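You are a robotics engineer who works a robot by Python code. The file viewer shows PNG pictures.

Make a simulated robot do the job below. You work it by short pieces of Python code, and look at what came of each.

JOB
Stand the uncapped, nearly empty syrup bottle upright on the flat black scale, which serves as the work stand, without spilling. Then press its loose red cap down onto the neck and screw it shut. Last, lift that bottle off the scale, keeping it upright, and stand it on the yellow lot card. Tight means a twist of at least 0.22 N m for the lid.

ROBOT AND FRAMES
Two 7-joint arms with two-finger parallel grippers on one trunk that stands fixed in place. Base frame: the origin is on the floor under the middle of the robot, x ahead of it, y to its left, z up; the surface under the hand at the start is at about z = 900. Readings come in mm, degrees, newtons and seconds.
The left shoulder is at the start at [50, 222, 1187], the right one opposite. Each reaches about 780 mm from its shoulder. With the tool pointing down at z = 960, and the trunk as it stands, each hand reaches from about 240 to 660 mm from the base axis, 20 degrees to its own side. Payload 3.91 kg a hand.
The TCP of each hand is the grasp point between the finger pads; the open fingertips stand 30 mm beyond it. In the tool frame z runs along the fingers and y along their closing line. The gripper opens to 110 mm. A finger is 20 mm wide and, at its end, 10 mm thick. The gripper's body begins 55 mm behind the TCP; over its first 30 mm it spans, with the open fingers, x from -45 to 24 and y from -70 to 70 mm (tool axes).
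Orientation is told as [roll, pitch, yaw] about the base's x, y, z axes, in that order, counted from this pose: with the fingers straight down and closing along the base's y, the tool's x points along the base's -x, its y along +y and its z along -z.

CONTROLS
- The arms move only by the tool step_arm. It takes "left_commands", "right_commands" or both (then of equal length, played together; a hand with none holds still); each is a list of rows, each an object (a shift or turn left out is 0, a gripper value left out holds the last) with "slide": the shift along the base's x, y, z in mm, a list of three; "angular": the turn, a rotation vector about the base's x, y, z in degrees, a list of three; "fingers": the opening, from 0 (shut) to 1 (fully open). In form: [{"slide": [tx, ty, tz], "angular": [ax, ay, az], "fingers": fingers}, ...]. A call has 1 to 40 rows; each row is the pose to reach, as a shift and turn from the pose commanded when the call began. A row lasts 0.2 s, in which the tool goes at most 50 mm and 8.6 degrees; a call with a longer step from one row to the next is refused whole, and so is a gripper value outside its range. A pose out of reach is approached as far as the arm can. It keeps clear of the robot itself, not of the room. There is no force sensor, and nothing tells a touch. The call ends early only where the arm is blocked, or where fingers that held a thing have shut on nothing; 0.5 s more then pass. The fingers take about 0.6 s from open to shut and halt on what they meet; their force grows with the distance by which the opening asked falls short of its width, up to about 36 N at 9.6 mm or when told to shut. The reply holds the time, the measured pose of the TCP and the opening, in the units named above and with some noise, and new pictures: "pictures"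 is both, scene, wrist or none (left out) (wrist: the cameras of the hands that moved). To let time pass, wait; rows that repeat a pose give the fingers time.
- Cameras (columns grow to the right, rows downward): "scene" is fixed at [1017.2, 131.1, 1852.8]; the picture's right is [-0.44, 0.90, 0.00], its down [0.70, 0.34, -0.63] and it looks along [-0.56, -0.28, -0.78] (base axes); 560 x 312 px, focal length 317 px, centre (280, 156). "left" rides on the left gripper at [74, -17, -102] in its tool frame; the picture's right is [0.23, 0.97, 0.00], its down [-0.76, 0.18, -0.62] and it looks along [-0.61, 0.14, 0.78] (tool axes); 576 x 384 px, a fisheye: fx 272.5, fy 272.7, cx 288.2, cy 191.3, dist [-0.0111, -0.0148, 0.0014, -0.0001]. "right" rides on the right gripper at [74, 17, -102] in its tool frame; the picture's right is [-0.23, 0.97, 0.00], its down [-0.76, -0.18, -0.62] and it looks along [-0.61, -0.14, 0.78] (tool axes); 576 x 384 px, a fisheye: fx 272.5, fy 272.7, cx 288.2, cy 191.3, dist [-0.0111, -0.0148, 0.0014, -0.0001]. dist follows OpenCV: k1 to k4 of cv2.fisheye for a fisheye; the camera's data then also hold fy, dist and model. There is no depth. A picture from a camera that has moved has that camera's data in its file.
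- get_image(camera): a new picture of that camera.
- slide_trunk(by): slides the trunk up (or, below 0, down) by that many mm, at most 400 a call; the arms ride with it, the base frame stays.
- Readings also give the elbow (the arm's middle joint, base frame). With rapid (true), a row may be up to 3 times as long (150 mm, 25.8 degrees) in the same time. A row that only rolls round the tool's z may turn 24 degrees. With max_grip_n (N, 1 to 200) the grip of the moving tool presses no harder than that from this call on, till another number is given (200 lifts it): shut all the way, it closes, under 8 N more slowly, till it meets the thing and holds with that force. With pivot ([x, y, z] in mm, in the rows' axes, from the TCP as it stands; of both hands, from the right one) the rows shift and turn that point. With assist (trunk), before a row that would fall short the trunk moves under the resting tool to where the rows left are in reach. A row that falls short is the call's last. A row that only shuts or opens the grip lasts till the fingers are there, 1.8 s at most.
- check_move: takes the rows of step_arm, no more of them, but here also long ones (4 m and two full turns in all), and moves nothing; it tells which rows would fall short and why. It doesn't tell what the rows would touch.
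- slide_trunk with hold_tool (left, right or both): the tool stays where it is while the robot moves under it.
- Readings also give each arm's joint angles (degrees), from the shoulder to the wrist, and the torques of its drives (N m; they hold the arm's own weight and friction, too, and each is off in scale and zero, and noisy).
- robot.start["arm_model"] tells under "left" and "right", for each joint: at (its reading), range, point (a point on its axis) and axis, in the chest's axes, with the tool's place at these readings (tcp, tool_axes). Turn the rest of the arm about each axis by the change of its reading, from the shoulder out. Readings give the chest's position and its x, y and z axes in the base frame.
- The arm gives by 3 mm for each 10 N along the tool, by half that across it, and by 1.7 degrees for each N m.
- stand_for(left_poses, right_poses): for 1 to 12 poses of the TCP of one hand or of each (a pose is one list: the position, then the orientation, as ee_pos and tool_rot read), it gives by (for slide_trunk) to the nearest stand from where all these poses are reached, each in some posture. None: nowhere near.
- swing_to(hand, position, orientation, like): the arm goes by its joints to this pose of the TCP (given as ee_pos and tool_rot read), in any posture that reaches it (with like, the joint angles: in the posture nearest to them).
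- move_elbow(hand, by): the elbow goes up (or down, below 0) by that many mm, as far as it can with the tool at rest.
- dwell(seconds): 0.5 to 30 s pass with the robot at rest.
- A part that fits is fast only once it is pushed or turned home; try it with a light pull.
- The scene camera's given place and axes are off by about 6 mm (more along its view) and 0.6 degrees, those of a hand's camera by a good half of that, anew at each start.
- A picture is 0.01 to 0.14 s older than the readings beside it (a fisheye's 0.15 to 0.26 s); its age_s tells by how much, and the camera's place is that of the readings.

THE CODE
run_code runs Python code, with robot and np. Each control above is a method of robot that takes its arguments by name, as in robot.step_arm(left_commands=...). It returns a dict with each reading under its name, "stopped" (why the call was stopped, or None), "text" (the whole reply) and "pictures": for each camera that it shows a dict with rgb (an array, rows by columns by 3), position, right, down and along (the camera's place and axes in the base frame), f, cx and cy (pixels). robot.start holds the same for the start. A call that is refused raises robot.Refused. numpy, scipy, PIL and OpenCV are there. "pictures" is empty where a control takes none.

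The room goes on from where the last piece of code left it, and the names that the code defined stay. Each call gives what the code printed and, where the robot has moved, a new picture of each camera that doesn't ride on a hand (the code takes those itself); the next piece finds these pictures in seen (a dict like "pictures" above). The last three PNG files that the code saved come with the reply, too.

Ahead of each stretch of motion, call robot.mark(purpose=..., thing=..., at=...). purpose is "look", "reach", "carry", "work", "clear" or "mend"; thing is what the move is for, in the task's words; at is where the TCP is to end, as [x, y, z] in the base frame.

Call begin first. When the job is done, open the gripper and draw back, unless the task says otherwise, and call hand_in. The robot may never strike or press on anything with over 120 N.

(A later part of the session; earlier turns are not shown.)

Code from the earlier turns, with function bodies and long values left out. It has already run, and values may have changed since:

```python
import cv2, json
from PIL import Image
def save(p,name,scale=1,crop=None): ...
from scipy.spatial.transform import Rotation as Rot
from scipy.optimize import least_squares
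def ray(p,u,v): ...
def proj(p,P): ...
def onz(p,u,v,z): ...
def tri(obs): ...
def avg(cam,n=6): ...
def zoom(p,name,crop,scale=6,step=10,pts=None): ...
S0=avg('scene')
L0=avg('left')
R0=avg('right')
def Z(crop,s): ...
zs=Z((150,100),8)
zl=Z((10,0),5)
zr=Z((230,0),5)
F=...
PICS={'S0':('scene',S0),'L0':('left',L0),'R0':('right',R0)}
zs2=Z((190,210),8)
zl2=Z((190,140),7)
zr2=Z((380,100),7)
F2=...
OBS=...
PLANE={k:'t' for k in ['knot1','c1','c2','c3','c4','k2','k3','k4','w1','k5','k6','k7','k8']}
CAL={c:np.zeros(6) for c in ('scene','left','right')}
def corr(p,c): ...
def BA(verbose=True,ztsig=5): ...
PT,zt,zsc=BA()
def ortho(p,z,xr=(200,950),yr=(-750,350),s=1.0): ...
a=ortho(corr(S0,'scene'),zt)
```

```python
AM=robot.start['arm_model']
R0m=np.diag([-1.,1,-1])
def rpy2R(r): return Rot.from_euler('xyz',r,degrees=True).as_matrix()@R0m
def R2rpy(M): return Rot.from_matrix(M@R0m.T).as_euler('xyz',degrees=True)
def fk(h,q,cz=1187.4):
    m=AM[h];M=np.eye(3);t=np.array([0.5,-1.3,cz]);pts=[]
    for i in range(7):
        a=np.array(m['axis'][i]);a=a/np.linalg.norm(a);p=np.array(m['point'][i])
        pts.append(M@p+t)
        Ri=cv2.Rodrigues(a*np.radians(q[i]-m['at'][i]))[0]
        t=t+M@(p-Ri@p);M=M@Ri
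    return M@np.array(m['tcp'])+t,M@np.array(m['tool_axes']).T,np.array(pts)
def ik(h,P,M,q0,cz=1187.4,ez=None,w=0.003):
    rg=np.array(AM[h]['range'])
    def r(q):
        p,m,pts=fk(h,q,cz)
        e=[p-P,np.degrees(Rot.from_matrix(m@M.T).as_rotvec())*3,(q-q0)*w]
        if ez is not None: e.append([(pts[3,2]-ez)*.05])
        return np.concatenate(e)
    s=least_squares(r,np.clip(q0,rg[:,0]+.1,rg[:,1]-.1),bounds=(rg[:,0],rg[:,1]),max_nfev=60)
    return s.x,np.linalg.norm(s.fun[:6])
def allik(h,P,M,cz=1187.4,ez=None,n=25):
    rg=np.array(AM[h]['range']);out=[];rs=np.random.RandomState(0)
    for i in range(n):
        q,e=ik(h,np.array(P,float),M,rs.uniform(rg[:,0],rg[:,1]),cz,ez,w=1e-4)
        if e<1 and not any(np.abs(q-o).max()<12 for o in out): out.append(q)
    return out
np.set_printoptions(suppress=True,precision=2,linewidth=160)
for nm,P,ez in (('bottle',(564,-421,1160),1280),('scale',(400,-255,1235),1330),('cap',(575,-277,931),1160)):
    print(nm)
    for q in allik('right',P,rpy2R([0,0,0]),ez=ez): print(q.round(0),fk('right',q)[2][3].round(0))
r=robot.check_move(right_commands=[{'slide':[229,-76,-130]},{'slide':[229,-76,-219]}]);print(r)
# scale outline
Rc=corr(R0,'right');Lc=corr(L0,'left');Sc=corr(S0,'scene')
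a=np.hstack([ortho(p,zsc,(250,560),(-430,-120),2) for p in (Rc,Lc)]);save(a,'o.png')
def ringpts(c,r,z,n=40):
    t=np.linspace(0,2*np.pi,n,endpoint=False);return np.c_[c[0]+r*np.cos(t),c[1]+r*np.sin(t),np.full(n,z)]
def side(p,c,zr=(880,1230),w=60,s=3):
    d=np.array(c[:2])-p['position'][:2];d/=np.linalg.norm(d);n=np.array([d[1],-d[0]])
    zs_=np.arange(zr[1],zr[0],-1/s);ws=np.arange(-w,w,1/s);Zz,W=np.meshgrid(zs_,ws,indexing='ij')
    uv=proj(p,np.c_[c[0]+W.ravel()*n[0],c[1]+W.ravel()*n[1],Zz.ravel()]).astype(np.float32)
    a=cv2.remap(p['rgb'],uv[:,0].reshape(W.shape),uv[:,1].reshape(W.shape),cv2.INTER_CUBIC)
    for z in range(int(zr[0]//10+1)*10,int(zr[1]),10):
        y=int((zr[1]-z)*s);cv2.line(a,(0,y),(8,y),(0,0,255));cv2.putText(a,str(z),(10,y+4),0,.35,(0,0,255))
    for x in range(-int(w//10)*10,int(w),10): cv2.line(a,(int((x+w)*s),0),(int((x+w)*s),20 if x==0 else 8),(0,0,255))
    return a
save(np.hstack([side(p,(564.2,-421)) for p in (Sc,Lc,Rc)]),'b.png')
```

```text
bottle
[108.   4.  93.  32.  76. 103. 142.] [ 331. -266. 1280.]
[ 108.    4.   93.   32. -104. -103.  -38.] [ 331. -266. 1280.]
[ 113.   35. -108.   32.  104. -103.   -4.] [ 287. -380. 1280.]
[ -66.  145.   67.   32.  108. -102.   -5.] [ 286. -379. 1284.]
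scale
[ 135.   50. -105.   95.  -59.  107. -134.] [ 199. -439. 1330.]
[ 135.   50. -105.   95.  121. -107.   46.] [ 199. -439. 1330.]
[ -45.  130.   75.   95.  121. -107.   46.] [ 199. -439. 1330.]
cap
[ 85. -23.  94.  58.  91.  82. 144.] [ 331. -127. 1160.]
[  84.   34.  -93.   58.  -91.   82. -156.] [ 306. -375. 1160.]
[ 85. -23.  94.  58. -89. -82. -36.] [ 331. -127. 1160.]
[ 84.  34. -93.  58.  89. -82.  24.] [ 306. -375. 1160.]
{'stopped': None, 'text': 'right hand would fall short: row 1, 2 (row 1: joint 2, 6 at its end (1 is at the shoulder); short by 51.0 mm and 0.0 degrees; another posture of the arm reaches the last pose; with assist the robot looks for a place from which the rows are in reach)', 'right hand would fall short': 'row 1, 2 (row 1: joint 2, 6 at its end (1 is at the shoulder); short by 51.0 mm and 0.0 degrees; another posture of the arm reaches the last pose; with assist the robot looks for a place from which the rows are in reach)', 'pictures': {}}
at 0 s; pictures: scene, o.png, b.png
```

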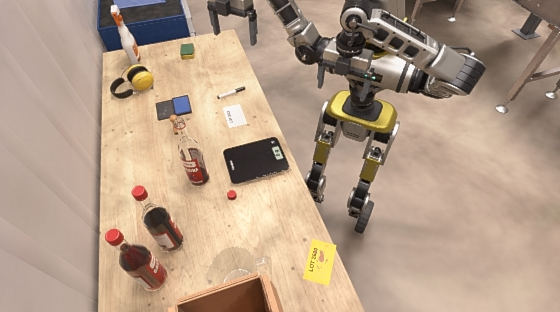

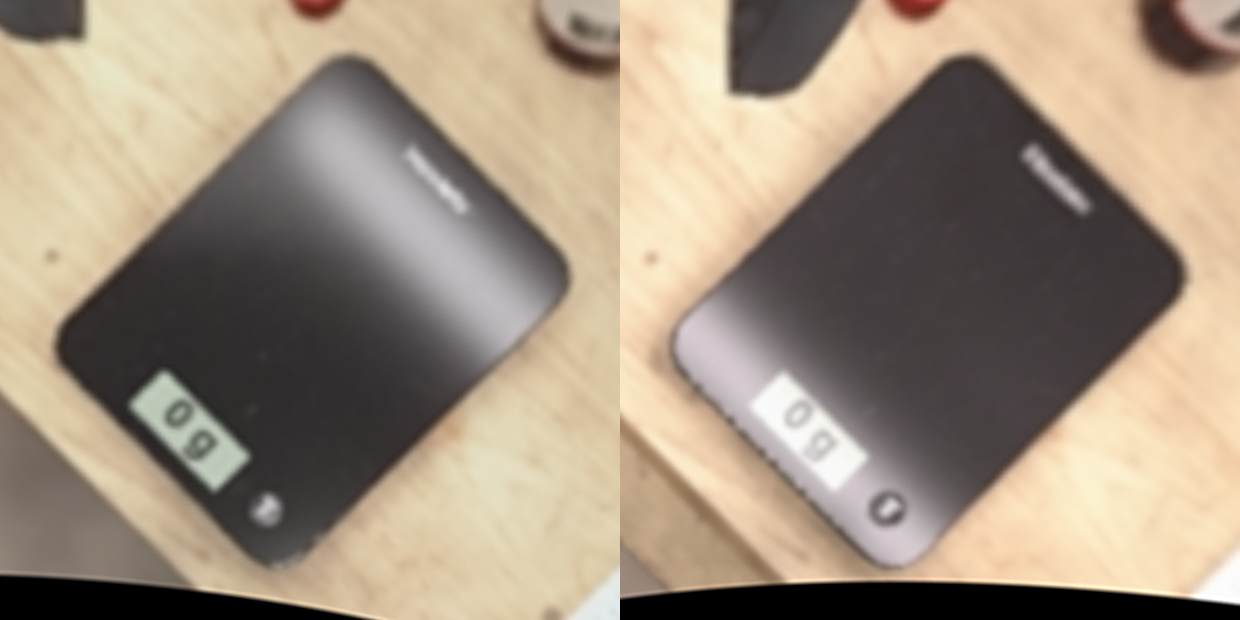

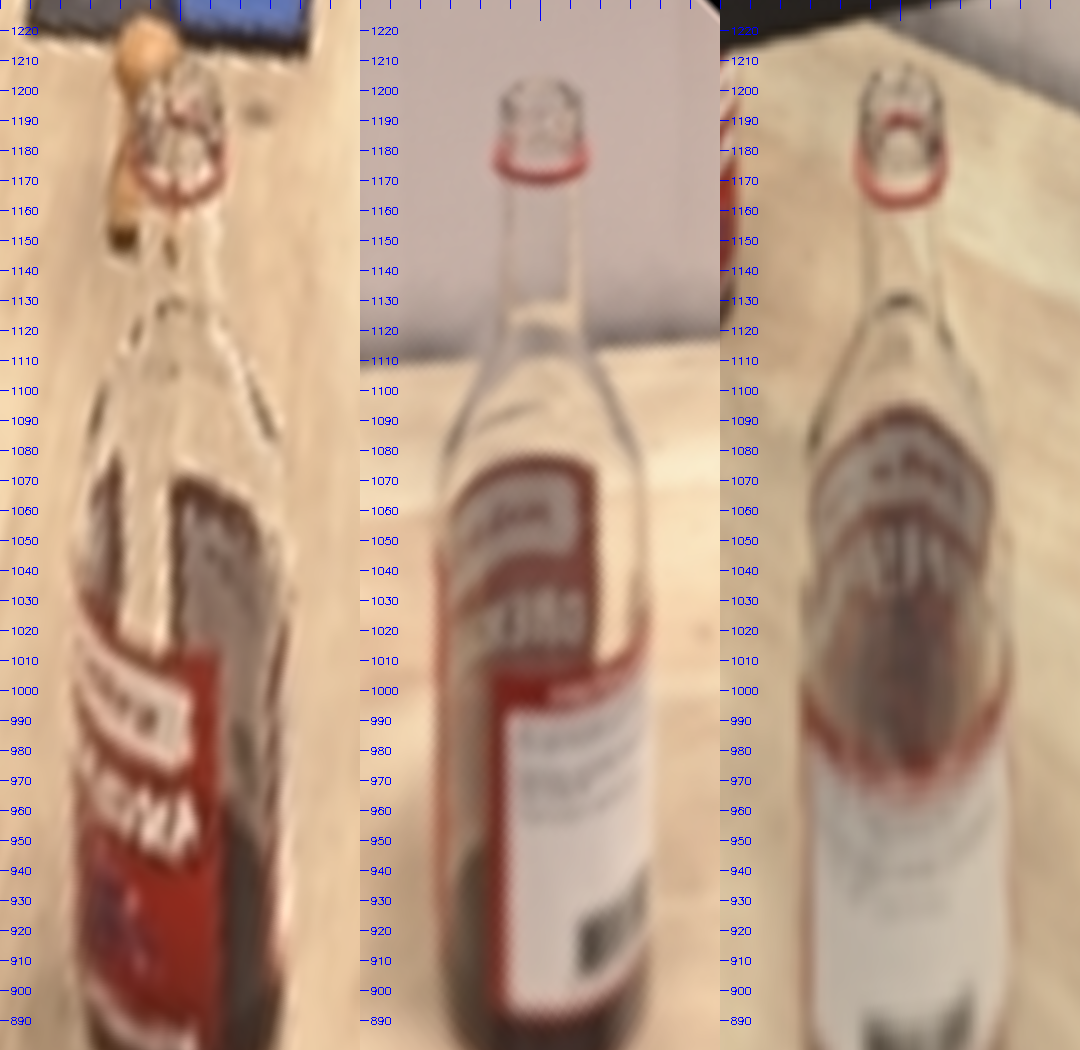

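```python
from scipy.spatial.transform import Slerp
qR=np.array(robot.start['right_joint angles']);qL=np.array(robot.start['left_joint angles'])
for P,ez in (((480,-400,1280),1360),((500,-405,1265),1345)):
    q,e=ik('right',np.array(P,float),rpy2R([0,0,0]),np.array([125,35,-105,45,110,-110,10.]),ez=ez)
    print(P,q.round(0),e,fk('right',q)[2][3])
for s in np.linspace(0,1,9):
    p,m,pts=fk('right',qR+(q-qR)*s);print(s,p.round(0),m[:,2],pts[3].round(0))
def sideR(az,pitch,up=True):
    a,p=np.radians([az,pitch]);z=np.array([np.cos(p)*np.cos(a),np.cos(p)*np.sin(a),-np.sin(p)])
    x=np.array([np.sin(p)*np.cos(a),np.sin(p)*np.sin(a),np.cos(p)])*(1 if up else -1)
    return np.c_[x,np.cross(z,x),z]
def simpath(h,q,targets,cz=1187.4,n=12,every=3):
    for P,M in targets:
        p0,m0,_=fk(h,q,cz);sl=Slerp([0,1],Rot.from_matrix([m0,M]))
        print(' turn',np.degrees(Rot.from_matrix(M@m0.T).magnitude()).round(0))
        for i in range(1,n+1):
            s=i/n;q,e=ik(h,p0+(np.array(P)-p0)*s,sl(s).as_matrix(),q,cz,w=.02)
            if i%every==0: print('  ',q.round(0),round(e,1),fk(h,q,cz)[2][3].round(0),fk(h,q,cz)[2][5].round(0))
    return q
for up in (True,False):
  for az in (-55,-70):
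    print(up,az);M=sideR(az,15 if up else 0,up);B=np.array([405,-250,1035.])
    simpath('left',qL,[(B-M[:,2]*120,M),(B,M),((655,85,1017),sideR(az+40,15 if up else 0,up))],every=4)
```

```text
(480, -400, 1280) [ 140.   40. -128.   52.  120. -110.    5.] 0.0001375229808975297 [ 213.22 -404.37 1359.91]
(500, -405, 1265) [ 133.   39. -122.   47.  115. -111.    3.] 8.606843217193771e-05 [ 233.25 -398.82 1344.93]
0.0 [ 335. -346. 1380.] [-0.  0. -1.] [  85. -390. 1433.]
0.125 [ 284. -469. 1364.] [ 0.16  0.19 -0.97] [  24. -445. 1385.]
0.25 [ 254. -550. 1295.] [ 0.26  0.39 -0.89] [  -2. -488. 1315.]
0.375 [ 268. -578. 1207.] [ 0.27  0.56 -0.78] [  13. -513. 1246.]
0.5 [ 321. -558. 1138.] [ 0.19  0.68 -0.71] [  61. -521. 1197.]
0.625 [ 388. -509. 1109.] [ 0.05  0.7  -0.71] [ 127. -512. 1185.]
0.75 [ 447. -455. 1123.] [-0.07  0.59 -0.8 ] [ 190. -486. 1211.]
0.875 [ 487. -418. 1175.] [-0.09  0.35 -0.93] [ 229. -447. 1270.]
1.0 [ 500. -405. 1265.] [-0.  0. -1.] [ 233. -399. 1345.]
True -55
 turn 137.0
   [118.  20. -83.  98. 128. -74. 117.] 0.0 [ 302.  304. 1324.] [ 356.   30. 1394.]
   [ 137.   17. -122.  121.  110.   -4.  172.] 0.1 [ 256.  294. 1391.] [ 312.   46. 1254.]
   [ 139.  -21. -140.  126.  164.   62.  172.] 18.6 [ 241.  104. 1384.] [ 254.   10. 1112.]
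 turn 6.0
   [ 135.  -23. -140.  116.  164.   57.  172.] 6.8 [ 253.   93. 1365.] [ 277.  -21. 1101.]
   [ 127.  -23. -139.  107.  164.   52.  167.] 13.3 [ 274.   93. 1338.] [ 299.  -53. 1090.]
   [ 118.  -23. -137.   96.  164.   46.  161.] 19.1 [ 294.   92. 1303.] [ 319.  -85. 1076.]
 turn 46.0
   [ 119.  -12. -146.  101.  164.   51.  164.] 5.1 [ 311.  148. 1313.] [ 366.    1. 1071.]
   [ 113.    5. -147.   98.  164.   48.  155.] 9.4 [ 330.  236. 1289.] [ 419.   78. 1065.]
   [ 108.   16. -147.   86.  164.   42.  152.] 16.2 [ 331.  290. 1260.] [ 482.  151. 1056.]
True -70
 turn 126.0
   [116.  18. -82.  92. 130. -79. 111.] 0.0 [ 308.  296. 1317.] [ 379.   27. 1395.]
   [106.  27. -94. 112. 116. -34. 145.] 0.0 [ 313.  340. 1263.] [ 362.   55. 1258.]
   [ 120.    4. -133.  121.  148.   41.  150.] 0.0 [ 314.  228. 1326.] [ 303.   31. 1115.]
 turn 0.0
   [ 117.   -2. -132.  113.  150.   39.  151.] 0.0 [ 321.  197. 1312.] [ 316.   -5. 1105.]
   [ 114.   -8. -131.  104.  151.   36.  152.] 0.0 [ 323.  167. 1295.] [ 329.  -41. 1095.]
   [ 110.  -13. -130.   94.  151.   33.  153.] 0.0 [ 324.  139. 1275.] [ 342.  -78. 1084.]
 turn 40.0
   [ 111.    1. -137.   99.  150.   37.  153.] 0.0 [ 333.  212. 1282.] [ 387.   15. 1078.]
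   [ 110.   13. -142.   96.  148.   36.  156.] 0.0 [ 331.  274. 1275.] [ 438.   99. 1072.]
   [ 107.   20. -145.   83.  145.   30.  161.] 0.0 [ 326.  313. 1256.] [ 496.  177. 1066.]
False -55
 turn 102.0
   [123.  15. -81. 111.  98. -81.  87.] 0.0 [ 294.  279. 1350.] [ 259.   -6. 1381.]
   [109.  12. -96. 133.  39. -70. 107.] 0.0 [ 330.  266. 1282.] [ 217.    8. 1218.]
   [  87.    6. -121.  122.  -31.  -69.  116.] 0.0 [ 347.  234. 1161.] [ 227.    4. 1035.]
 turn 0.0
   [  87.    2. -119.  114.  -29.  -64.  118.] 0.0 [ 347.  212. 1161.] [ 250.  -29. 1035.]
   [  87.   -3. -117.  104.  -27.  -59.  119.] 0.0 [ 346.  188. 1160.] [ 273.  -62. 1035.]
   [  86.   -8. -116.   94.  -26.  -54.  121.] 0.0 [ 342.  163. 1157.] [ 296.  -94. 1035.]
 turn 40.0
   [  87.    8. -118.  100.  -27.  -58.  123.] 0.0 [ 347.  243. 1164.] [ 346.  -12. 1029.]
   [  88.   19. -120.   96.  -28.  -56.  127.] 0.0 [ 336.  304. 1168.] [ 404.   63. 1023.]
   [  88.   26. -120.   84.  -27.  -52.  131.] 0.0 [ 326.  334. 1166.] [ 471.  134. 1017.]
False -70
 turn 109.0
   [120.  19. -79. 111.  98. -78.  80.] 0.0 [ 300.  297. 1333.] [ 278.   13. 1380.]
   [ 98.  23. -90. 131.  40. -56.  88.] 0.0 [ 329.  321. 1227.] [ 261.   41. 1216.]
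   [ 56.  25. -88. 116. -26. -20.  83.] 0.0 [ 282.  330. 1034.] [ 299.   41. 1035.]
 turn 0.0
   [ 58.  18. -88. 109. -25. -20.  83.] 0.0 [ 296.  292. 1034.] [ 313.    4. 1035.]
   [ 59.  10. -88. 101. -25. -19.  84.] 0.0 [ 305.  254. 1035.] [ 326.  -34. 1035.]
   [ 59.   3. -87.  91. -25. -17.  84.] 0.0 [ 308.  215. 1037.] [ 340.  -71. 1035.]
 turn 40.0
   [ 57.  18. -81.  96. -27. -19.  85.] 0.0 [ 294.  295. 1032.] [ 384.   20. 1029.]
   [ 54.  28. -72.  93. -30. -16.  88.] 0.0 [ 273.  344. 1031.] [ 433.  104. 1023.]
   [ 51.  31. -62.  80. -34. -11.  91.] 0.0 [ 263.  358. 1029.] [ 490.  180. 1017.]
at 0 s; pictures: none, as the robot has not moved
```

```python
def show(r,hands=('left','right')):
    print('stopped',r['stopped'],'t',r.get('t'),'chest',r.get('chest position'))
    for h in hands:
        if h+'_ee_pos' in r: print(h,r[h+'_ee_pos'],r[h+'_tool_rot'],'open',r[h+'_opening'],'\n  q',r[h+'_joint angles'],'\n  tq',r[h+'_joint torques'],'elbow',r[h+'_elbow'])
q,e=ik('right',np.array([465,-396,1300.]),rpy2R([0,0,0]),np.array([125,35,-105,45,110,-110,10.]),ez=1378);print(q,e)
robot.mark(purpose='reach',thing='uncapped syrup bottle',at=[564,-421,1165])
try:
    r=robot.swing_to(hand='right',position=[465,-396,1300],orientation=[0,0,0],like=[float(x) for x in q]);print(r['text'])
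    R1=avg('right');save(R1,'r.png',2)
except robot.Refused as ex: print(ex)
```

```text
[ 145.41   38.68 -135.25   53.24  125.19 -110.59    4.06] 0.00017391019728534314
it found no way there; nothing moved
at 0 s; pictures: scene
```

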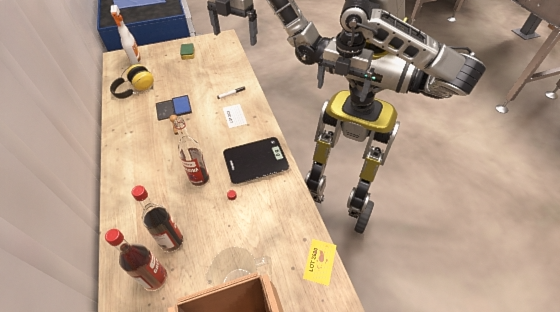

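```python
def swingeval(h,qa,qb,cz=1187.4):
    pa=fk(h,qa,cz)[0];pb=fk(h,qb,cz)[0];ps=np.array([fk(h,qa+(qb-qa)*s,cz)[0] for s in np.linspace(0,1,25)])
    d=pb-pa;t=np.clip((ps-pa)@d/(d@d),0,1);dev=np.linalg.norm(ps-pa-t[:,None]*d,axis=1).max()
    return dev,min(pa[2],pb[2])-ps[:,2].min(),np.linalg.norm(np.diff(ps,axis=0),axis=1).sum(),np.hypot(ps[:,0]-564,ps[:,1]+421).min(),ps
out=[]
for x in (380,420,460):
  for y in (-420,-470,-520):
    for z in (1120,1160,1200,1240):
      for ez in (1150,1200,1250,1300):
        q,e=ik('right',np.array([x,y,z],float),rpy2R([0,0,0]),np.array([100,50,-90,65,100,-105,10.]),ez=ez)
        if e<.5:
            d=swingeval('right',qR,q);out.append((d[1],d[0],d[2],d[3],x,y,z,fk('right',q)[2][3,2],*q))
out=np.array(out);out=out[np.argsort(out[:,0])];print(out[:30].round(0))
```

```text
[[   1.  164.  493.  190.  380. -470. 1120. 1188.   82.   80.  -57.   94.   90. -115.   14.]
 [   1.  161.  509.  209.  380. -520. 1120. 1189.   82.   80.  -57.   85.   86. -115.    3.]
 [   1.  171.  490.  184.  380. -420. 1120. 1187.   82.   77.  -57.  101.   93. -115.   24.]
 [   4.  181.  512.  184.  380. -420. 1120. 1200.   95.   78.  -72.  101.   96. -112.   24.]
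 [   4.  176.  520.  190.  380. -470. 1120. 1200.   96.   81.  -74.   94.   93. -112.   14.]
 [   5.  173.  536.  209.  380. -520. 1120. 1200.   96.   81.  -74.   85.   89. -113.    3.]
 [   7.  189.  548.  152.  420. -470. 1120. 1189.   86.   72.  -61.   84.   86. -115.   11.]
 [   7.  195.  543.  144.  420. -420. 1120. 1188.   86.   70.  -61.   92.   89. -115.   21.]
 [   8.  186.  564.  175.  420. -520. 1120. 1191.   86.   72.  -60.   75.   82. -115.    0.]
 [  10.  199.  554.  144.  420. -420. 1120. 1200.   93.   71.  -70.   92.   92. -112.   21.]
 [  10.  194.  560.  152.  420. -470. 1120. 1200.   93.   73.  -71.   84.   89. -113.   11.]
 [  11.  190.  575.  175.  420. -520. 1120. 1200.   93.   73.  -70.   75.   84. -113.    1.]
 [  16.  219.  600.  104.  460. -420. 1120. 1190.   87.   62.  -62.   81.   85. -115.   17.]
 [  17.  214.  606.  115.  460. -470. 1120. 1191.   88.   64.  -61.   73.   81. -115.    7.]
 [  18.  220.  605.  104.  460. -420. 1120. 1200.   92.   63.  -69.   81.   87. -113.   18.]
 [  19.  216.  612.  115.  460. -470. 1120. 1200.   92.   65.  -68.   73.   84. -113.    7.]
 [  19.  212.  626.  144.  460. -520. 1120. 1193.   88.   64.  -59.   63.   75. -115.   -4.]
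 [  19.  192.  527.  184.  380. -420. 1160. 1225.  113.   76.  -86.   97.  100. -115.   24.]
 [  20.  192.  528.  184.  380. -420. 1160. 1225.  113.   76.  -86.   97.  100. -115.   24.]
 [  22.  213.  630.  144.  460. -520. 1120. 1200.   92.   64.  -66.   63.   78. -113.   -4.]
 [  24.  207.  586.  184.  380. -420. 1120. 1250.  144.   76. -129.  101.  104. -101.   22.]
 [  25.  189.  548.  190.  380. -470. 1160. 1226.  119.   78.  -93.   90.   96. -115.   13.]
 [  25.  189.  549.  190.  380. -470. 1160. 1226.  119.   78.  -93.   90.   96. -115.   13.]
 [  26.  215.  599.  144.  420. -420. 1120. 1250.  126.   71. -113.   92.  102. -101.   20.]
 [  26.  208.  563.  144.  420. -420. 1160. 1226.  106.   69.  -80.   88.   96. -115.   21.]
 [  27.  209.  564.  144.  420. -420. 1160. 1226.  107.   69.  -80.   88.   96. -115.   21.]
 [  30.  204.  576.  152.  420. -470. 1160. 1227.  109.   71.  -83.   81.   92. -115.   11.]
 [  30.  204.  577.  152.  420. -470. 1160. 1227.  109.   71.  -83.   80.   92. -115.   11.]
 [  31.  186.  573.  209.  380. -520. 1160. 1227.  122.   79.  -97.   81.   92. -115.    2.]
 [  31.  207.  606.  184.  380. -420. 1120. 1276.  157.   72. -147.  101.  108.  -96.   21.]]
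at 0 s; pictures: none, as the robot has not moved
```

```python
P=np.array([380,-425,1155.])
q,e=ik('right',P,rpy2R([0,0,0]),np.array([110,76,-86,97,100,-113,24.]),ez=1226);d=swingeval('right',qR,q);print(q,e,d[:4])
robot.mark(purpose='reach',thing='uncapped syrup bottle',at=[564,-421,1165])
try:
    r=robot.swing_to(hand='right',position=P.tolist(),orientation=[0,0,0],like=[float(x) for x in q]);print(r['text'])
    R1=avg('right');save(R1,'r.png',2)
except robot.Refused as ex: print(ex)
```

```text
[ 115.73   76.52  -90.22   97.26   99.65 -113.74   22.76] 5.290512337400781e-05 (np.float64(193.05534904152833), np.float64(19.593617068599315), np.float64(534.2137724789472), np.float64(184.04344430285255))
t: 4.7
left_ee_pos: [341.6, -13.4, 1308.3]
left_tool_rot: [0.0, -0.1, -0.1]
left_opening: 110.1
left_joint angles: [129.9, 7.3, -79.6, 75.3, 127.1, -111.9, 79.2]
left_joint torques: [9.98, 2.42, 3.6, -2.27, 0.09, 0.04, 0.01]
left_elbow: [274.4, 239.8, 1379.7]
right_ee_pos: [380.1, -424.7, 1155.0]
right_tool_rot: [0.0, -0.1, 0.0]
right_opening: 110.1
right_joint angles: [119.2, 76.5, -94.3, 97.0, 100.2, -112.9, 22.4]
right_joint torques: [7.13, -5.49, 4.73, -0.29, -0.02, -0.16, -0.03]
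right_elbow: [127.3, -505.0, 1228.2]
trunk travel left (down, up): [-429.0, 53.0]
chest position: [0.4, -1.3, 1187.0]
chest axes: [[1.0, 0.0, 0.0002], [0.0, 1.0, 0.0], [-0.0002, 0.0, 1.0]]
at 5 s; pictures: scene, r.png
```

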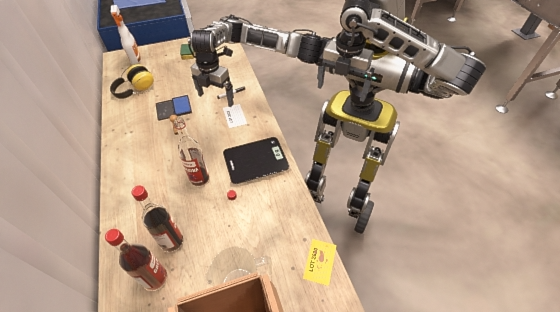

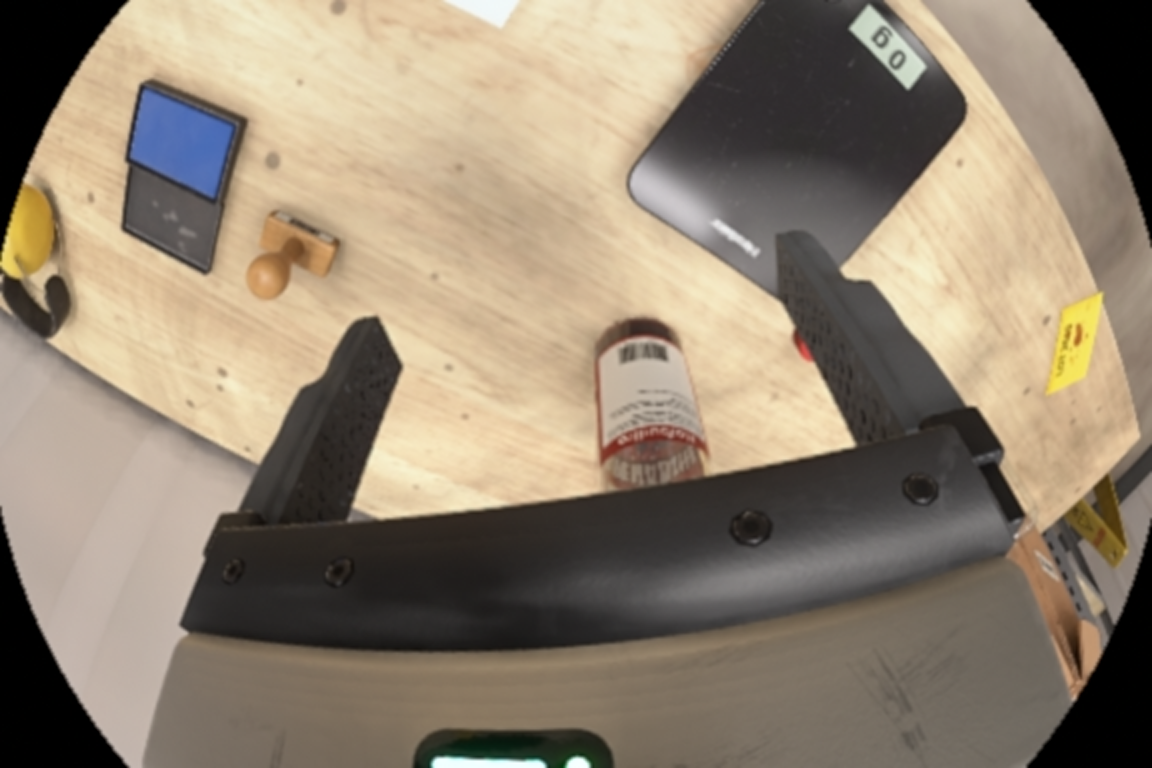

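```python
def patch(p,P,h,s):
    g=np.arange(-h,h+1e-6,s);X,Y=np.meshgrid(P[0]+g,P[1]+g,indexing='ij')
    uv=proj(p,np.c_[X.ravel(),Y.ravel(),np.full(X.size,P[2])]).astype(np.float32)
    H,W=p['rgb'].shape[:2]
    if uv.min()<1 or uv[:,0].max()>W-2 or uv[:,1].max()>H-2: return None
    return cv2.remap(p['rgb'],uv[:,0].reshape(X.shape),uv[:,1].reshape(X.shape),cv2.INTER_CUBIC).astype(np.float32)
def wood(a): return np.all((a[...,0]>110)&(a[...,0]>a[...,2]+12)&(a[...,1]>.7*a[...,0]))
def match(pa,pb,P,h=14,srch=8,s=1.,chk=True,thr=.88):
    A=patch(pa,P,h,s);B=patch(pb,P,h+srch,s)
    if A is None or B is None: return None
    if chk and not(wood(A) and wood(B)): return None
    f=lambda a:cv2.GaussianBlur(a.mean(2),(0,0),1.2)
    c=cv2.matchTemplate(f(B),f(A),cv2.TM_CCOEFF_NORMED);i,j=np.unravel_index(c.argmax(),c.shape)
    if c.max()<thr or min(i,j)==0 or max(i,j)==c.shape[0]-1: return None
    g=np.array([c[i+1,j]-c[i-1,j],c[i,j+1]-c[i,j-1]])/2;x=(c[i+1,j+1]+c[i-1,j-1]-c[i+1,j-1]-c[i-1,j+1])/4
    Hs=np.array([[c[i+1,j]+c[i-1,j]-2*c[i,j],x],[x,c[i,j+1]+c[i,j-1]-2*c[i,j]]])
    if np.linalg.eigvalsh(-Hs).min()<.006: return None
    d=(np.array([i,j])-np.linalg.solve(Hs,g))*s-srch
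    return proj(pb,np.array(P)+[d[0],d[1],0])[0]
def CP(k): return corr(PICS[k][1],PICS[k][0])
def newfeats(k,n=60,xr=(150,850),yr=(-800,200)):
    p=CP(k);a=ortho(p,zt,xr,yr).astype(np.float32)
    m=((a[...,0]>110)&(a[...,0]>a[...,2]+12)&(a[...,1]>.7*a[...,0])).astype(np.uint8);m=cv2.erode(m,np.ones((33,33)))
    c=cv2.goodFeaturesToTrack(cv2.GaussianBlur(a.mean(2),(0,0),1.5),n,.02,20,mask=m,blockSize=11)[:,0]
    cnt=0
    for u,v in c:
        P=np.array([xr[1]-v,yr[1]-u,zt])
        if any(np.linalg.norm(P-Q)<15 for Q in PT.values()): continue
        ob=[(j,match(p,CP(j),P)) for j in PICS if j!=k];ob=[o for o in ob if o[1] is not None]
        if ob:
            nm='a%d'%len(PT);PT[nm]=P;PLANE[nm]='t';OBS.append((k,nm,*proj(p,P)[0],.3));cnt+=1
            for j,uv in ob: OBS.append((j,nm,*uv,.3))
    print('new',cnt)
def addpic(k,cam,p,refs):
    PICS[k]=(cam,p);got=[]
    for nm in list(PLANE):
        for ref in refs:
            o=[o for o in OBS if o[0]==ref and o[1]==nm]
            if not o: continue
            P=onz(CP(ref),o[0][2],o[0][3],PT[nm][2]);ch=nm[0] in 'ak'
            uv=match(CP(ref),CP(k),P,chk=ch,thr=.88 if ch else .94)
            if uv is not None: OBS.append((k,nm,*uv,.3));got.append(nm);break
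    print(k,got)
addpic('R1','right',R1,['R0']);newfeats('R1');newfeats('L0',30)
PT,zt,zsc=BA(False);print({k:PT[k].round(1) for k in ('mouth','ring','cap')})
```

```text
R1 ['c1', 'k2', 'd4']
new 27
new 3
rms 0.5128971686148478 max 2.6260698275746766 zt,zs [906. 923.] [2.5 2.6]
scene [-0.78 -0.44 -0.14  7.48 -2.17  5.99] [0.15 0.19 0.17 4.33 3.56 3.18]
left [-0.33  0.26 -0.19 -3.07  0.21 -3.42] [0.14 0.14 0.16 2.48 2.29 2.67]
right [-0.92  0.43 -0.48  2.7  -1.2   6.52] [0.07 0.1  0.17 2.45 2.32 2.72]
{'mouth': array([ 566.3, -414.6, 1199. ]), 'ring': array([ 566.4, -414.5, 1180.6]), 'cap': array([ 577. , -271.4,  922.2])}
at 5 s; pictures: none, as the robot has not moved
```

```python
def fill(k,refs):
    got=[]
    for nm in list(PLANE):
        if any(o[0]==k and o[1]==nm for o in OBS): continue
        for ref in refs:
            o=[o for o in OBS if o[0]==ref and o[1]==nm]
            if not o: continue
            P=onz(CP(ref),o[0][2],o[0][3],PT[nm][2]);ch=nm[0] in 'ak'
            uv=match(CP(ref),CP(k),P,chk=ch,thr=.88 if ch else .92)
            if uv is not None: OBS.append((k,nm,*uv,.3));got.append(nm);break
    print(k,got)
fill('R1',['R0']);fill('L0',['R0']);fill('S0',['R0'])
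a=np.hstack([ortho(CP(k),zt,(200,750),(-750,-100)) for k in ('R0','R1')]);save(a,'o.png')
def toolpts(r,h,pts): return np.array(r[h+'_ee_pos'])+np.array(pts)@rpy2R(r[h+'_tool_rot']).T
fp=[(x,y,z) for x in(-10,10) for y in(-55,55) for z in (30,20,10,0,-10,-20,-30)]
zoom(R1,'r.png',(110,100,470,280),4,pts=proj(CP('R1'),toolpts(r,'right',fp)))
zoom(R1,'r2.png',(110,100,470,280),4,pts=proj(R1,toolpts(r,'right',fp)))
for k in PICS:
    e=np.array([proj(CP(k),PT[o[1]])[0]-o[2:4] for o in OBS if o[0]==k]);print(k,len(e),e.std(0))
```

```text
R1 ['c3', 'k4', 'a49', 'a50']
L0 ['a25', 'a40', 'a42', 'a45']
S0 ['a24']
S0 44 [0.17 0.24]
L0 37 [0.23 0.21]
R0 44 [0.2  0.18]
R1 34 [0.22 0.24]
at 5 s; pictures: o.png, r.png, r2.png
```

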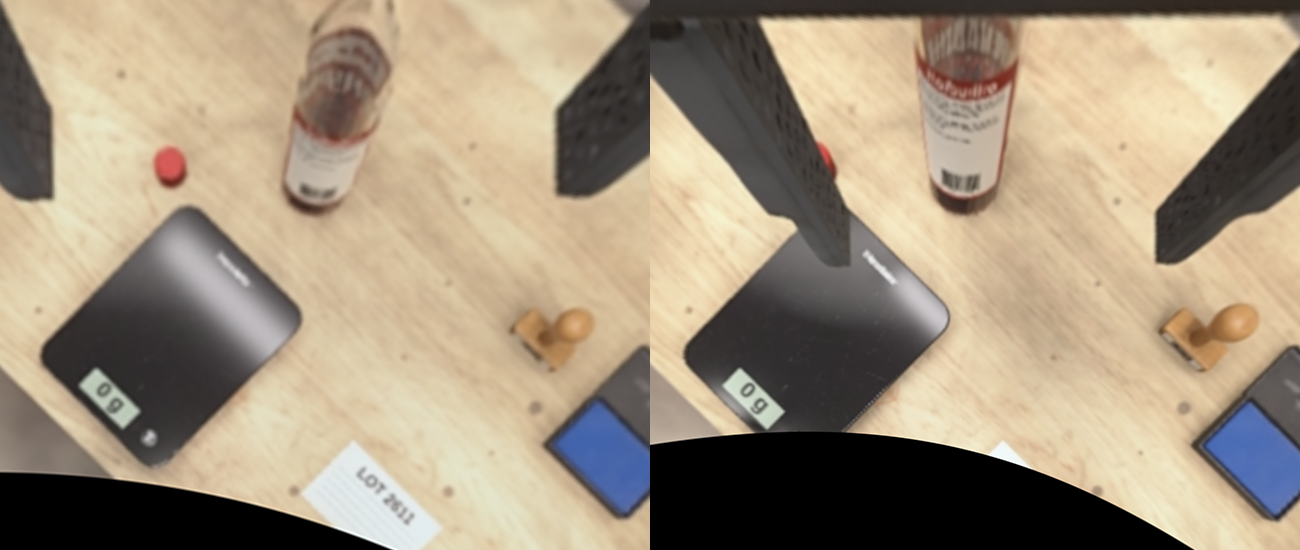

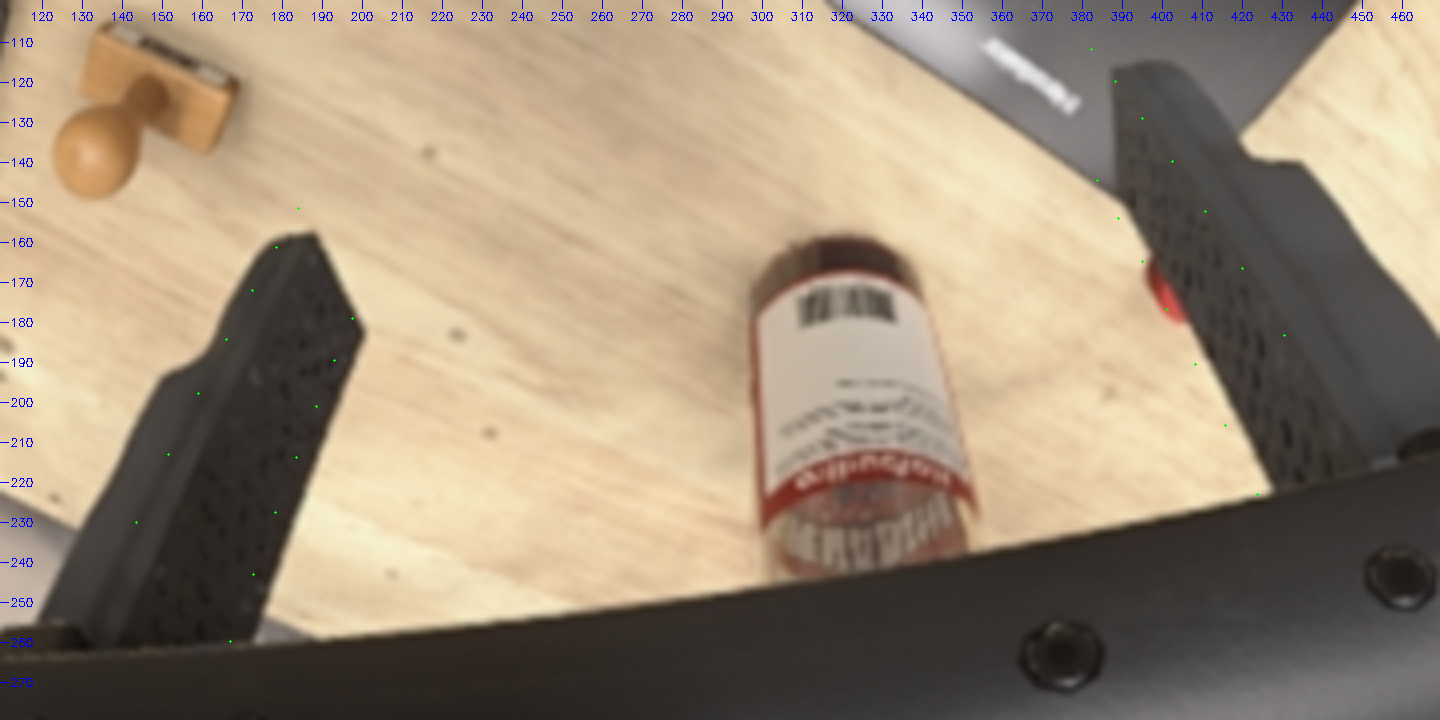

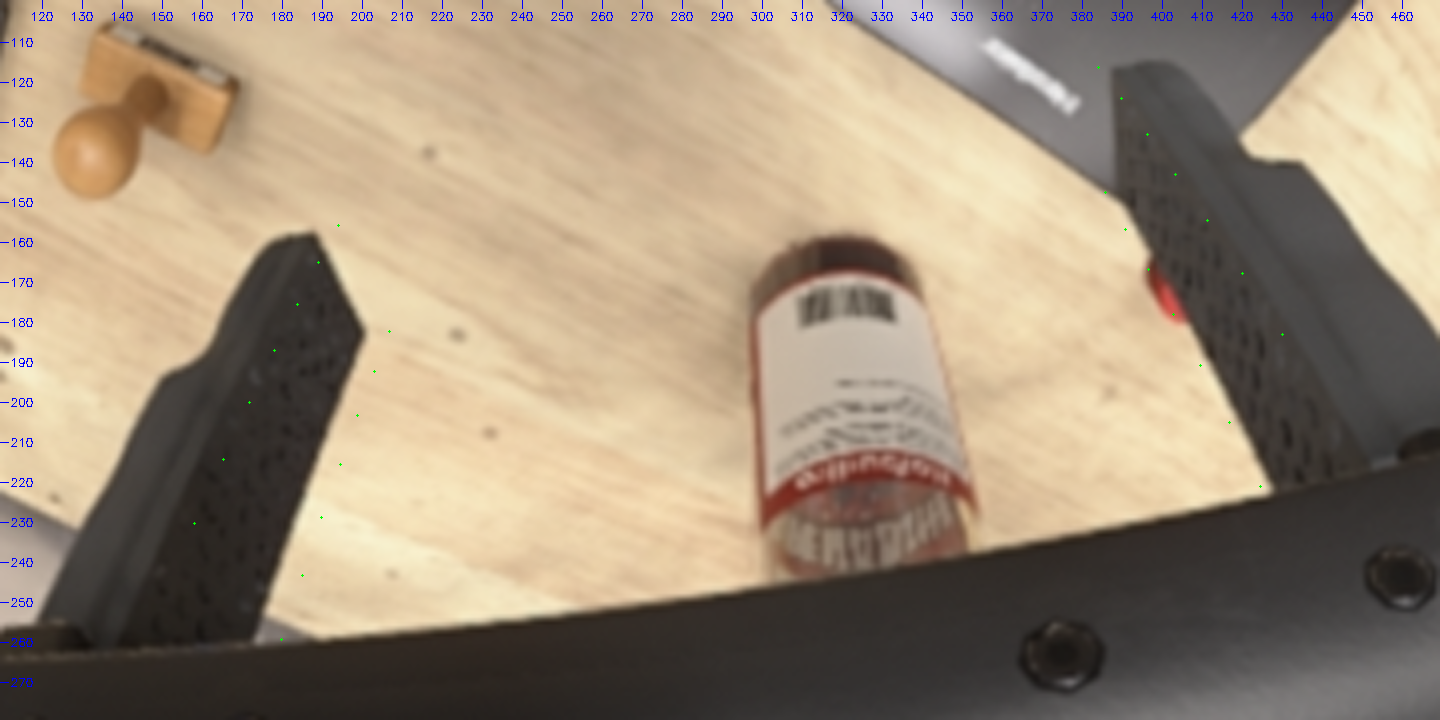

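```python
zoom(L0,'l.png',(160,100,420,220),5)
NOM={'left':dict(L0),'right':dict(R0)}
for h,sg in (('left',-1),('right',1)):
    # nominal camera in the tool frame, from readings
    rs=[robot.get_image(camera=h) for i in range(1)]
print(rs[0].keys())
for h,p,rr in (('left',L0,robot.start),('right',R0,robot.start),('right',R1,r)):
    M=rpy2R(rr[h+'_tool_rot']);print(h,M.T@(p['position']-rr[h+'_ee_pos']),[(M.T@p[k]).round(4).tolist() for k in('right','down','along')])
print(np.array([robot.get_image(camera='right')['pictures']['right']['position'] for i in range(5)]))
```

```text
dict_keys(['stopped', 'text', 'taken', 'pictures'])
left [  74.79  -19.03 -102.83] [[0.2279, 0.9737, -0.001], [-0.7629, 0.1779, -0.6216], [-0.605, 0.1424, 0.7834]]
right [  75.33   15.37 -100.8 ] [[-0.2267, 0.9739, -0.0001], [-0.7608, -0.1771, -0.6244], [-0.6081, -0.1414, 0.7811]]
right [  74.22   16.8  -102.13] [[-0.2277, 0.9737, 0.0001], [-0.7608, -0.1779, -0.624], [-0.6076, -0.1422, 0.7815]]
[[ 305.7 -407.9 1257. ]
 [ 305.7 -407.9 1257. ]
 [ 305.7 -407.9 1257. ]
 [ 305.7 -407.9 1257. ]
 [ 305.7 -407.9 1257. ]]
at 5 s; pictures: l.png
```

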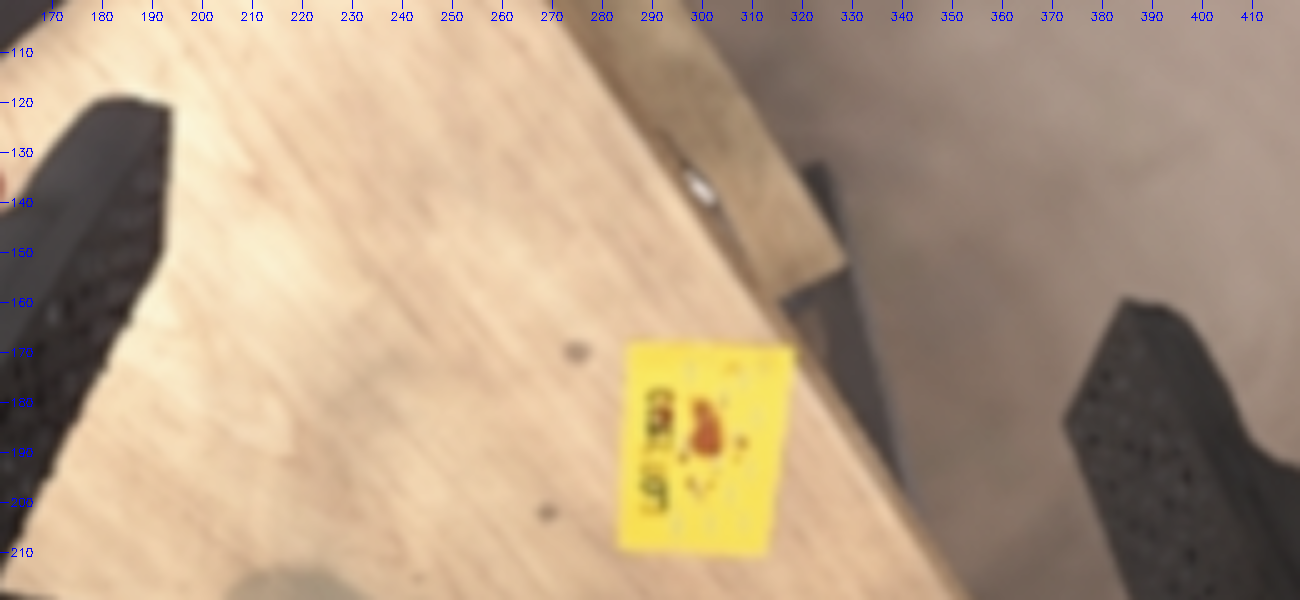

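```python
def toolcam(h):
    s=1 if h=='right' else -1;p=dict(R0)
    p.update(position=np.array([74.2,17.*s,-102.]),right=np.array([-.2277*s,.9737,0]),down=np.array([-.761,-.178*s,-.6238]),along=np.array([-.6074,-.142*s,.7816]));return p
FING={'right':[((10,-55,30),(188.6,157.2)),((-10,-55,30),(201.4,182.9)),((10,55,30),(387.4,116.4)),((-10,55,30),(389.1,148.8))],
'left':[((10,-55,30),(194.2,120.6)),((-10,-55,30),(192.3,151.5)),((10,55,30),(384.2,158.6)),((-10,55,30),(371.7,183.8))]}
DP={}
def BA(verbose=False,ztsig=6):
    names=sorted({o[1] for o in OBS});idx={n:i for i,n in enumerate(names)}
    X0=[]
    for n in names:
        ob=[(CP(o[0]),o[2],o[3]) for o in OBS if o[1]==n]
        X0.append(PT[n] if n in PT else tri(ob)[0])
    cams=['scene','left','right'];pk=[k for k in PICS if PICS[k][0]!='scene'];N=23+6*len(pk)
    x0=np.r_[np.concatenate([CAL[c] for c in cams]),zt,zsc,0,0,0,np.zeros(6*len(pk)),np.ravel(X0)]
    by={k:[o for o in OBS if o[0]==k] for k in PICS}
    by={k:([idx[o[1]] for o in ob],np.array([o[2:4] for o in ob]),np.array([o[4] for o in ob])[:,None]) for k,ob in by.items() if ob}
    pi=[idx[k] for k in PLANE if k in idx];pt=np.array([PLANE[k]=='t' for k in PLANE if k in idx])
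    def res(x):
        cal={c:x[6*i:6*i+6] for i,c in enumerate(cams)};X=x[N:].reshape(-1,3);r=[];dp={k:x[23+6*i:29+6*i] for i,k in enumerate(pk)}
        for k,(ii,uv0,sg) in by.items():
            r.append(((proj(corr(PICS[k][1],cal[PICS[k][0]]+dp.get(k,0)),X[ii])-uv0)/sg).ravel())
        for h in FING:
            P=np.array([f[0] for f in FING[h]],float);P=P+np.sign(P)*x[20:23]
            r.append(((proj(corr(toolcam(h),cal[h]),P)-[f[1] for f in FING[h]])/.5).ravel())
        r.append(x[20:23]/[.4,.4,.6])
        for k in pk: r.append(dp[k]/[.08,.08,.08,.6,.6,.6])
        r.append(cal['scene']/[.6,.6,.6,6,6,10]);r.append(cal['left']/[.35,.35,.35,3,3,4]);r.append(cal['right']/[.35,.35,.35,3,3,4])
        r.append([(x[18]-900)/ztsig]);r.append((X[pi,2]-np.where(pt,x[18],x[19]))/.3)
        return np.concatenate(r)
    s=least_squares(res,x0,loss='soft_l1',f_scale=2,max_nfev=25);x=s.x
    for i,c in enumerate(cams): CAL[c]=x[6*i:6*i+6]
    for i,k in enumerate(pk): DP[k]=x[23+6*i:29+6*i]
    sd=np.sqrt(np.diag(np.linalg.pinv(s.jac.T@s.jac)))
    print('rms',np.sqrt(np.mean(s.fun**2)).round(2),'max',np.abs(s.fun).max().round(1),'zt,zs',x[18:20].round(1),sd[18:20].round(1),'fing',x[20:23])
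    for i,c in enumerate(cams): print(c,CAL[c].round(2),sd[6*i:6*i+6].round(2))
    print({k:v.round(2).tolist() for k,v in DP.items()})
    return {n:x[N+3*i:N+3+3*i] for n,i in idx.items()},x[18],x[19]
def CP(k): return corr(PICS[k][1],CAL[PICS[k][0]]+DP.get(k,0))
PT,zt,zsc=BA();print({k:PT[k].round(1) for k in ('mouth','ring','cap')})
```

```text
rms 0.45 max 1.7 zt,zs [898.8 917. ] [1.8 1.8] fing [-0.21  0.27 -0.19]
scene [-0.75 -0.32  0.29  4.95 -0.08  6.53] [0.14 0.15 0.11 3.14 2.98 3.12]
left [-0.1  -0.13  0.26 -0.79 -1.67 -1.16] [0.15 0.12 0.1  0.39 0.57 1.18]
right [-0.35 -0.09 -0.22  1.07 -2.04  6.17] [0.14 0.1  0.1  0.31 0.55 1.14]
{'L0': [-0.0, -0.02, -0.05, -0.34, 0.01, -0.02], 'R0': [-0.12, 0.02, 0.07, 1.03, 0.45, -0.17], 'R1': [0.1, -0.01, -0.04, -0.57, -0.55, 0.11]}
{'mouth': array([ 563.2, -418.5, 1195.1]), 'ring': array([ 563.3, -418.5, 1176.6]), 'cap': array([ 574.5, -275.3,  915.4])}
at 5 s; pictures: none, as the robot has not moved
```

```python
CMD={'right':[np.array([380,-425,1155.]),rpy2R([0,0,0]),1.0],'left':[np.array([341.6,-13.4,1308.3]),rpy2R([0,0,0]),1.0]}
def ease(n):
    t=np.arange(1,n+1)/n;return t*t*(3-2*t)
def line(h,P,M=None,f=None,n=8,start=None,ss=None):
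    p0,m0,f0=start or CMD[h];M=m0 if M is None else M;f=f0 if f is None else f
    rv=Rot.from_matrix(M@m0.T).as_rotvec()
    return [[p0+(np.array(P,float)-p0)*s,Rot.from_rotvec(rv*s).as_matrix()@m0,f0+(f-f0)*s] for s in (ease(n) if ss is None else ss)]
def rows(h,path):
    p0,m0,_=CMD[h]
    return [{'slide':[float(v) for v in p-p0],'angular':[float(v) for v in Rot.from_matrix(m@m0.T).as_rotvec(degrees=True)],'fingers':float(np.clip(f,0,1))} for p,m,f in path]
def check(**paths): return robot.check_move(**{h+'_commands':rows(h,p) for h,p in paths.items()})['text']
LOG=[]
def go(left=None,right=None,quiet=False,**kw):
    paths={h:p for h,p in (('left',left),('right',right)) if p}
    r=robot.step_arm(**{h+'_commands':rows(h,p) for h,p in paths.items()},**kw)
    for h,p in paths.items(): CMD[h]=list(p[-1])
    LOG.append(r)
    if r['stopped']: print(r['text'])
    elif not quiet: show(r,list(paths))
    return r
path=line('right',[563.3,-418.6,1166],f=.55,n=8);c=check(right=path);print(c)
if 'short' not in c:
    r=go(right=path);R2=avg('right');L2=avg('left');save(R2,'r.png',2);save(L2,'l.png',2)
```

```text
every row is in reach
stopped None t 6.8 chest [0.4, -1.4, 1187.0]
right [563.0, -419.1, 1165.1] [-0.1, 0.1, -0.1] open 62.3 
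  q [110.4, 35.0, -98.1, 30.8, 95.2, -106.3, -4.5] 
  tq [14.3, -2.75, 2.1, 0.71, -0.04, -0.01, 0.04] elbow [291.9, -377.3, 1275.7]
at 7 s; pictures: scene, r.png, l.png
```

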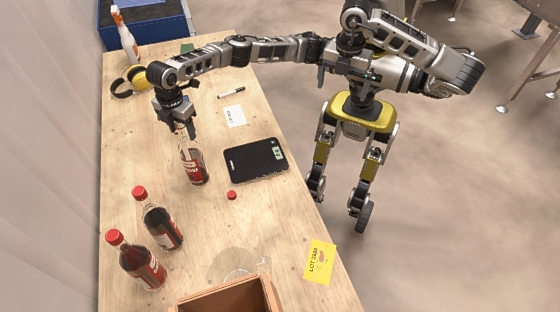

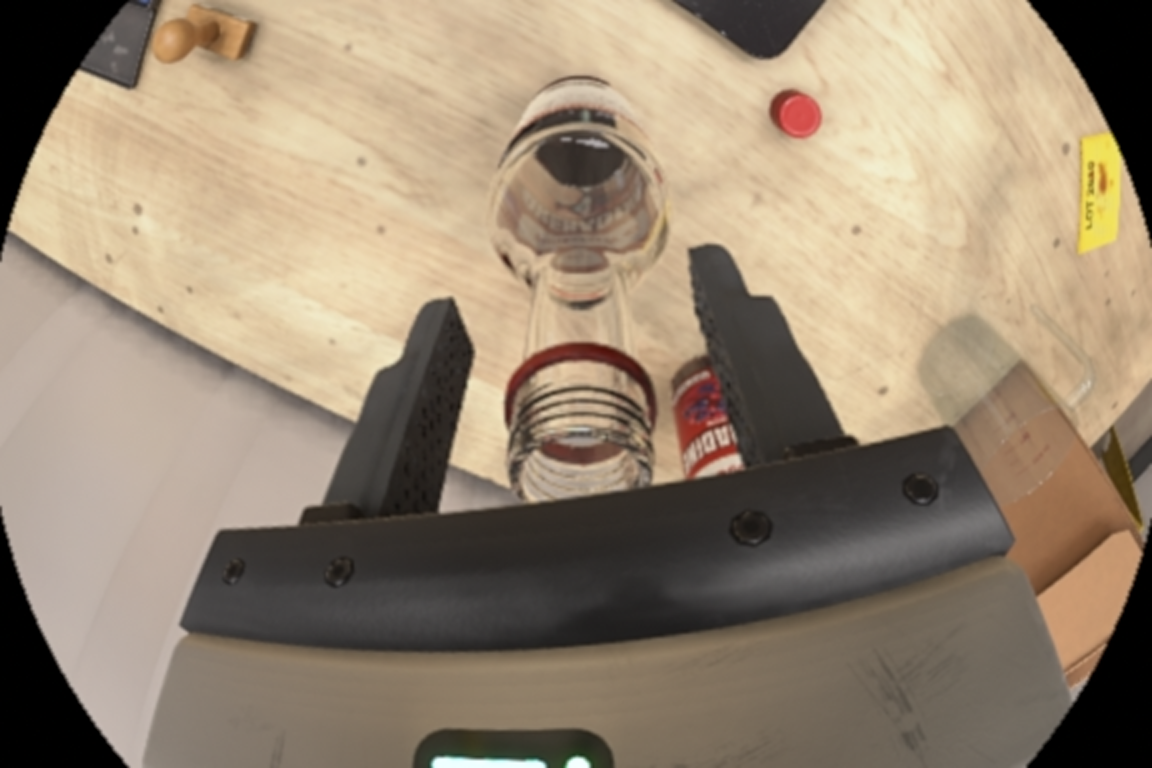

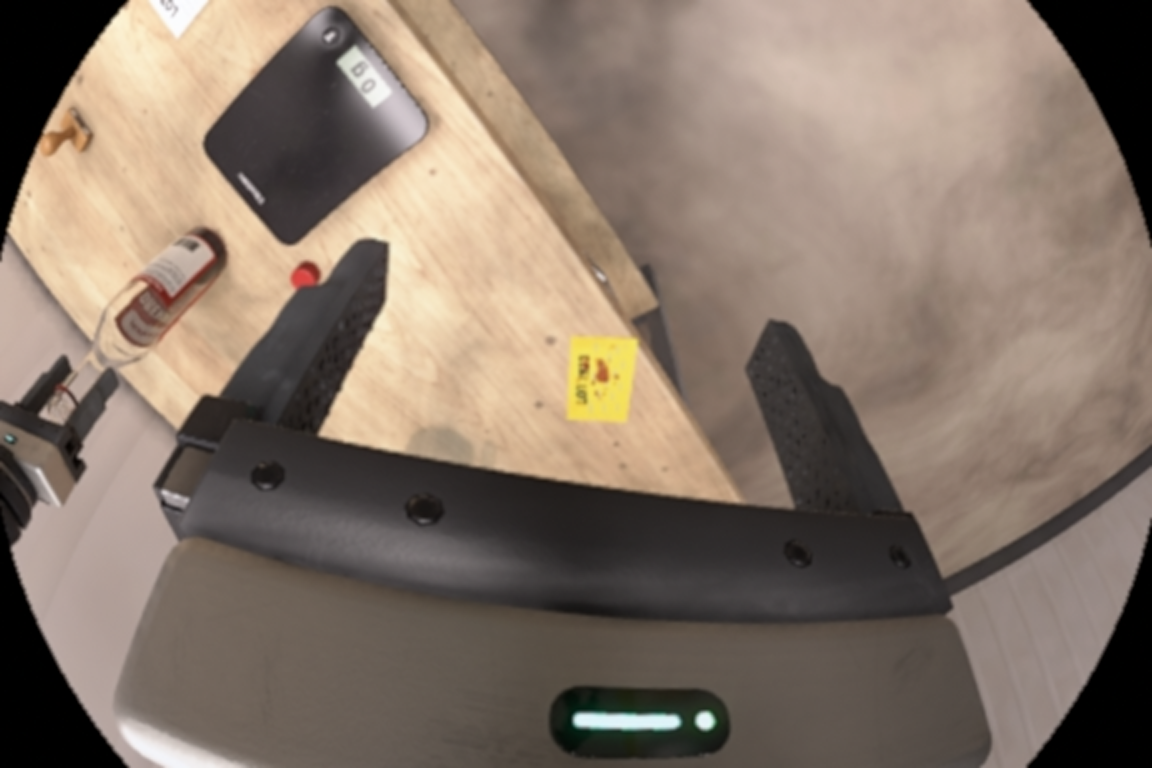

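```python
rR2=r
addpic('R2','right',R2,['R1','R0']);newfeats('R2',40)
OBS.append(('R2','cap',399.7,57.6,.5))
PT,zt,zsc=BA();print({k:PT[k].round(1) for k in ('mouth','ring','cap')})
c=PT['ring'];p=CP('R2')
pts=np.vstack([ringpts(c,15.5,c[2]),ringpts(c,13,PT['mouth'][2]),ringpts(c,35,1050),ringpts(c,35,zt+3),ringpts(PT['cap'],15.5,PT['cap'][2],20),toolpts(r,'right',[(x,y,30) for x in(-10,10) for y in(-31.2,31.2)])])
zoom(R2,'r.png',(200,20,430,270),4,pts=proj(p,pts))
```

```text
R2 ['c3', 'k2', 'k4', 'k6', 'a22', 'a23', 'a25', 'a27', 'a28', 'a29', 'a31', 'a36', 'a37', 'a38', 'a43', 'a44', 'a47', 'a49', 'a50']
new 13
rms 0.48 max 2.1 zt,zs [899.3 917.3] [1.5 1.6] fing [-0.21  0.26 -0.18]
scene [-0.78 -0.34  0.28  5.   -0.39  4.73] [0.13 0.14 0.1  2.75 2.79 2.58]
left [-0.16 -0.14  0.22 -0.74 -1.83 -1.18] [0.13 0.11 0.1  0.37 0.55 1.18]
right [-0.44 -0.12 -0.26  1.18 -2.28  6.18] [0.12 0.08 0.09 0.27 0.52 1.13]
{'L0': [-0.01, -0.02, -0.06, -0.39, 0.15, -0.03], 'R0': [-0.14, 0.04, 0.08, 1.25, 0.61, -0.43], 'R1': [0.07, 0.01, -0.03, -0.47, -0.09, 0.03], 'R2': [0.03, -0.04, -0.02, -0.17, -0.82, 0.34]}
{'mouth': array([ 563.9, -418.6, 1195.6]), 'ring': array([ 564. , -418.5, 1177.1]), 'cap': array([ 575.8, -275. ,  916.3])}
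at 7 s; pictures: r.png
```

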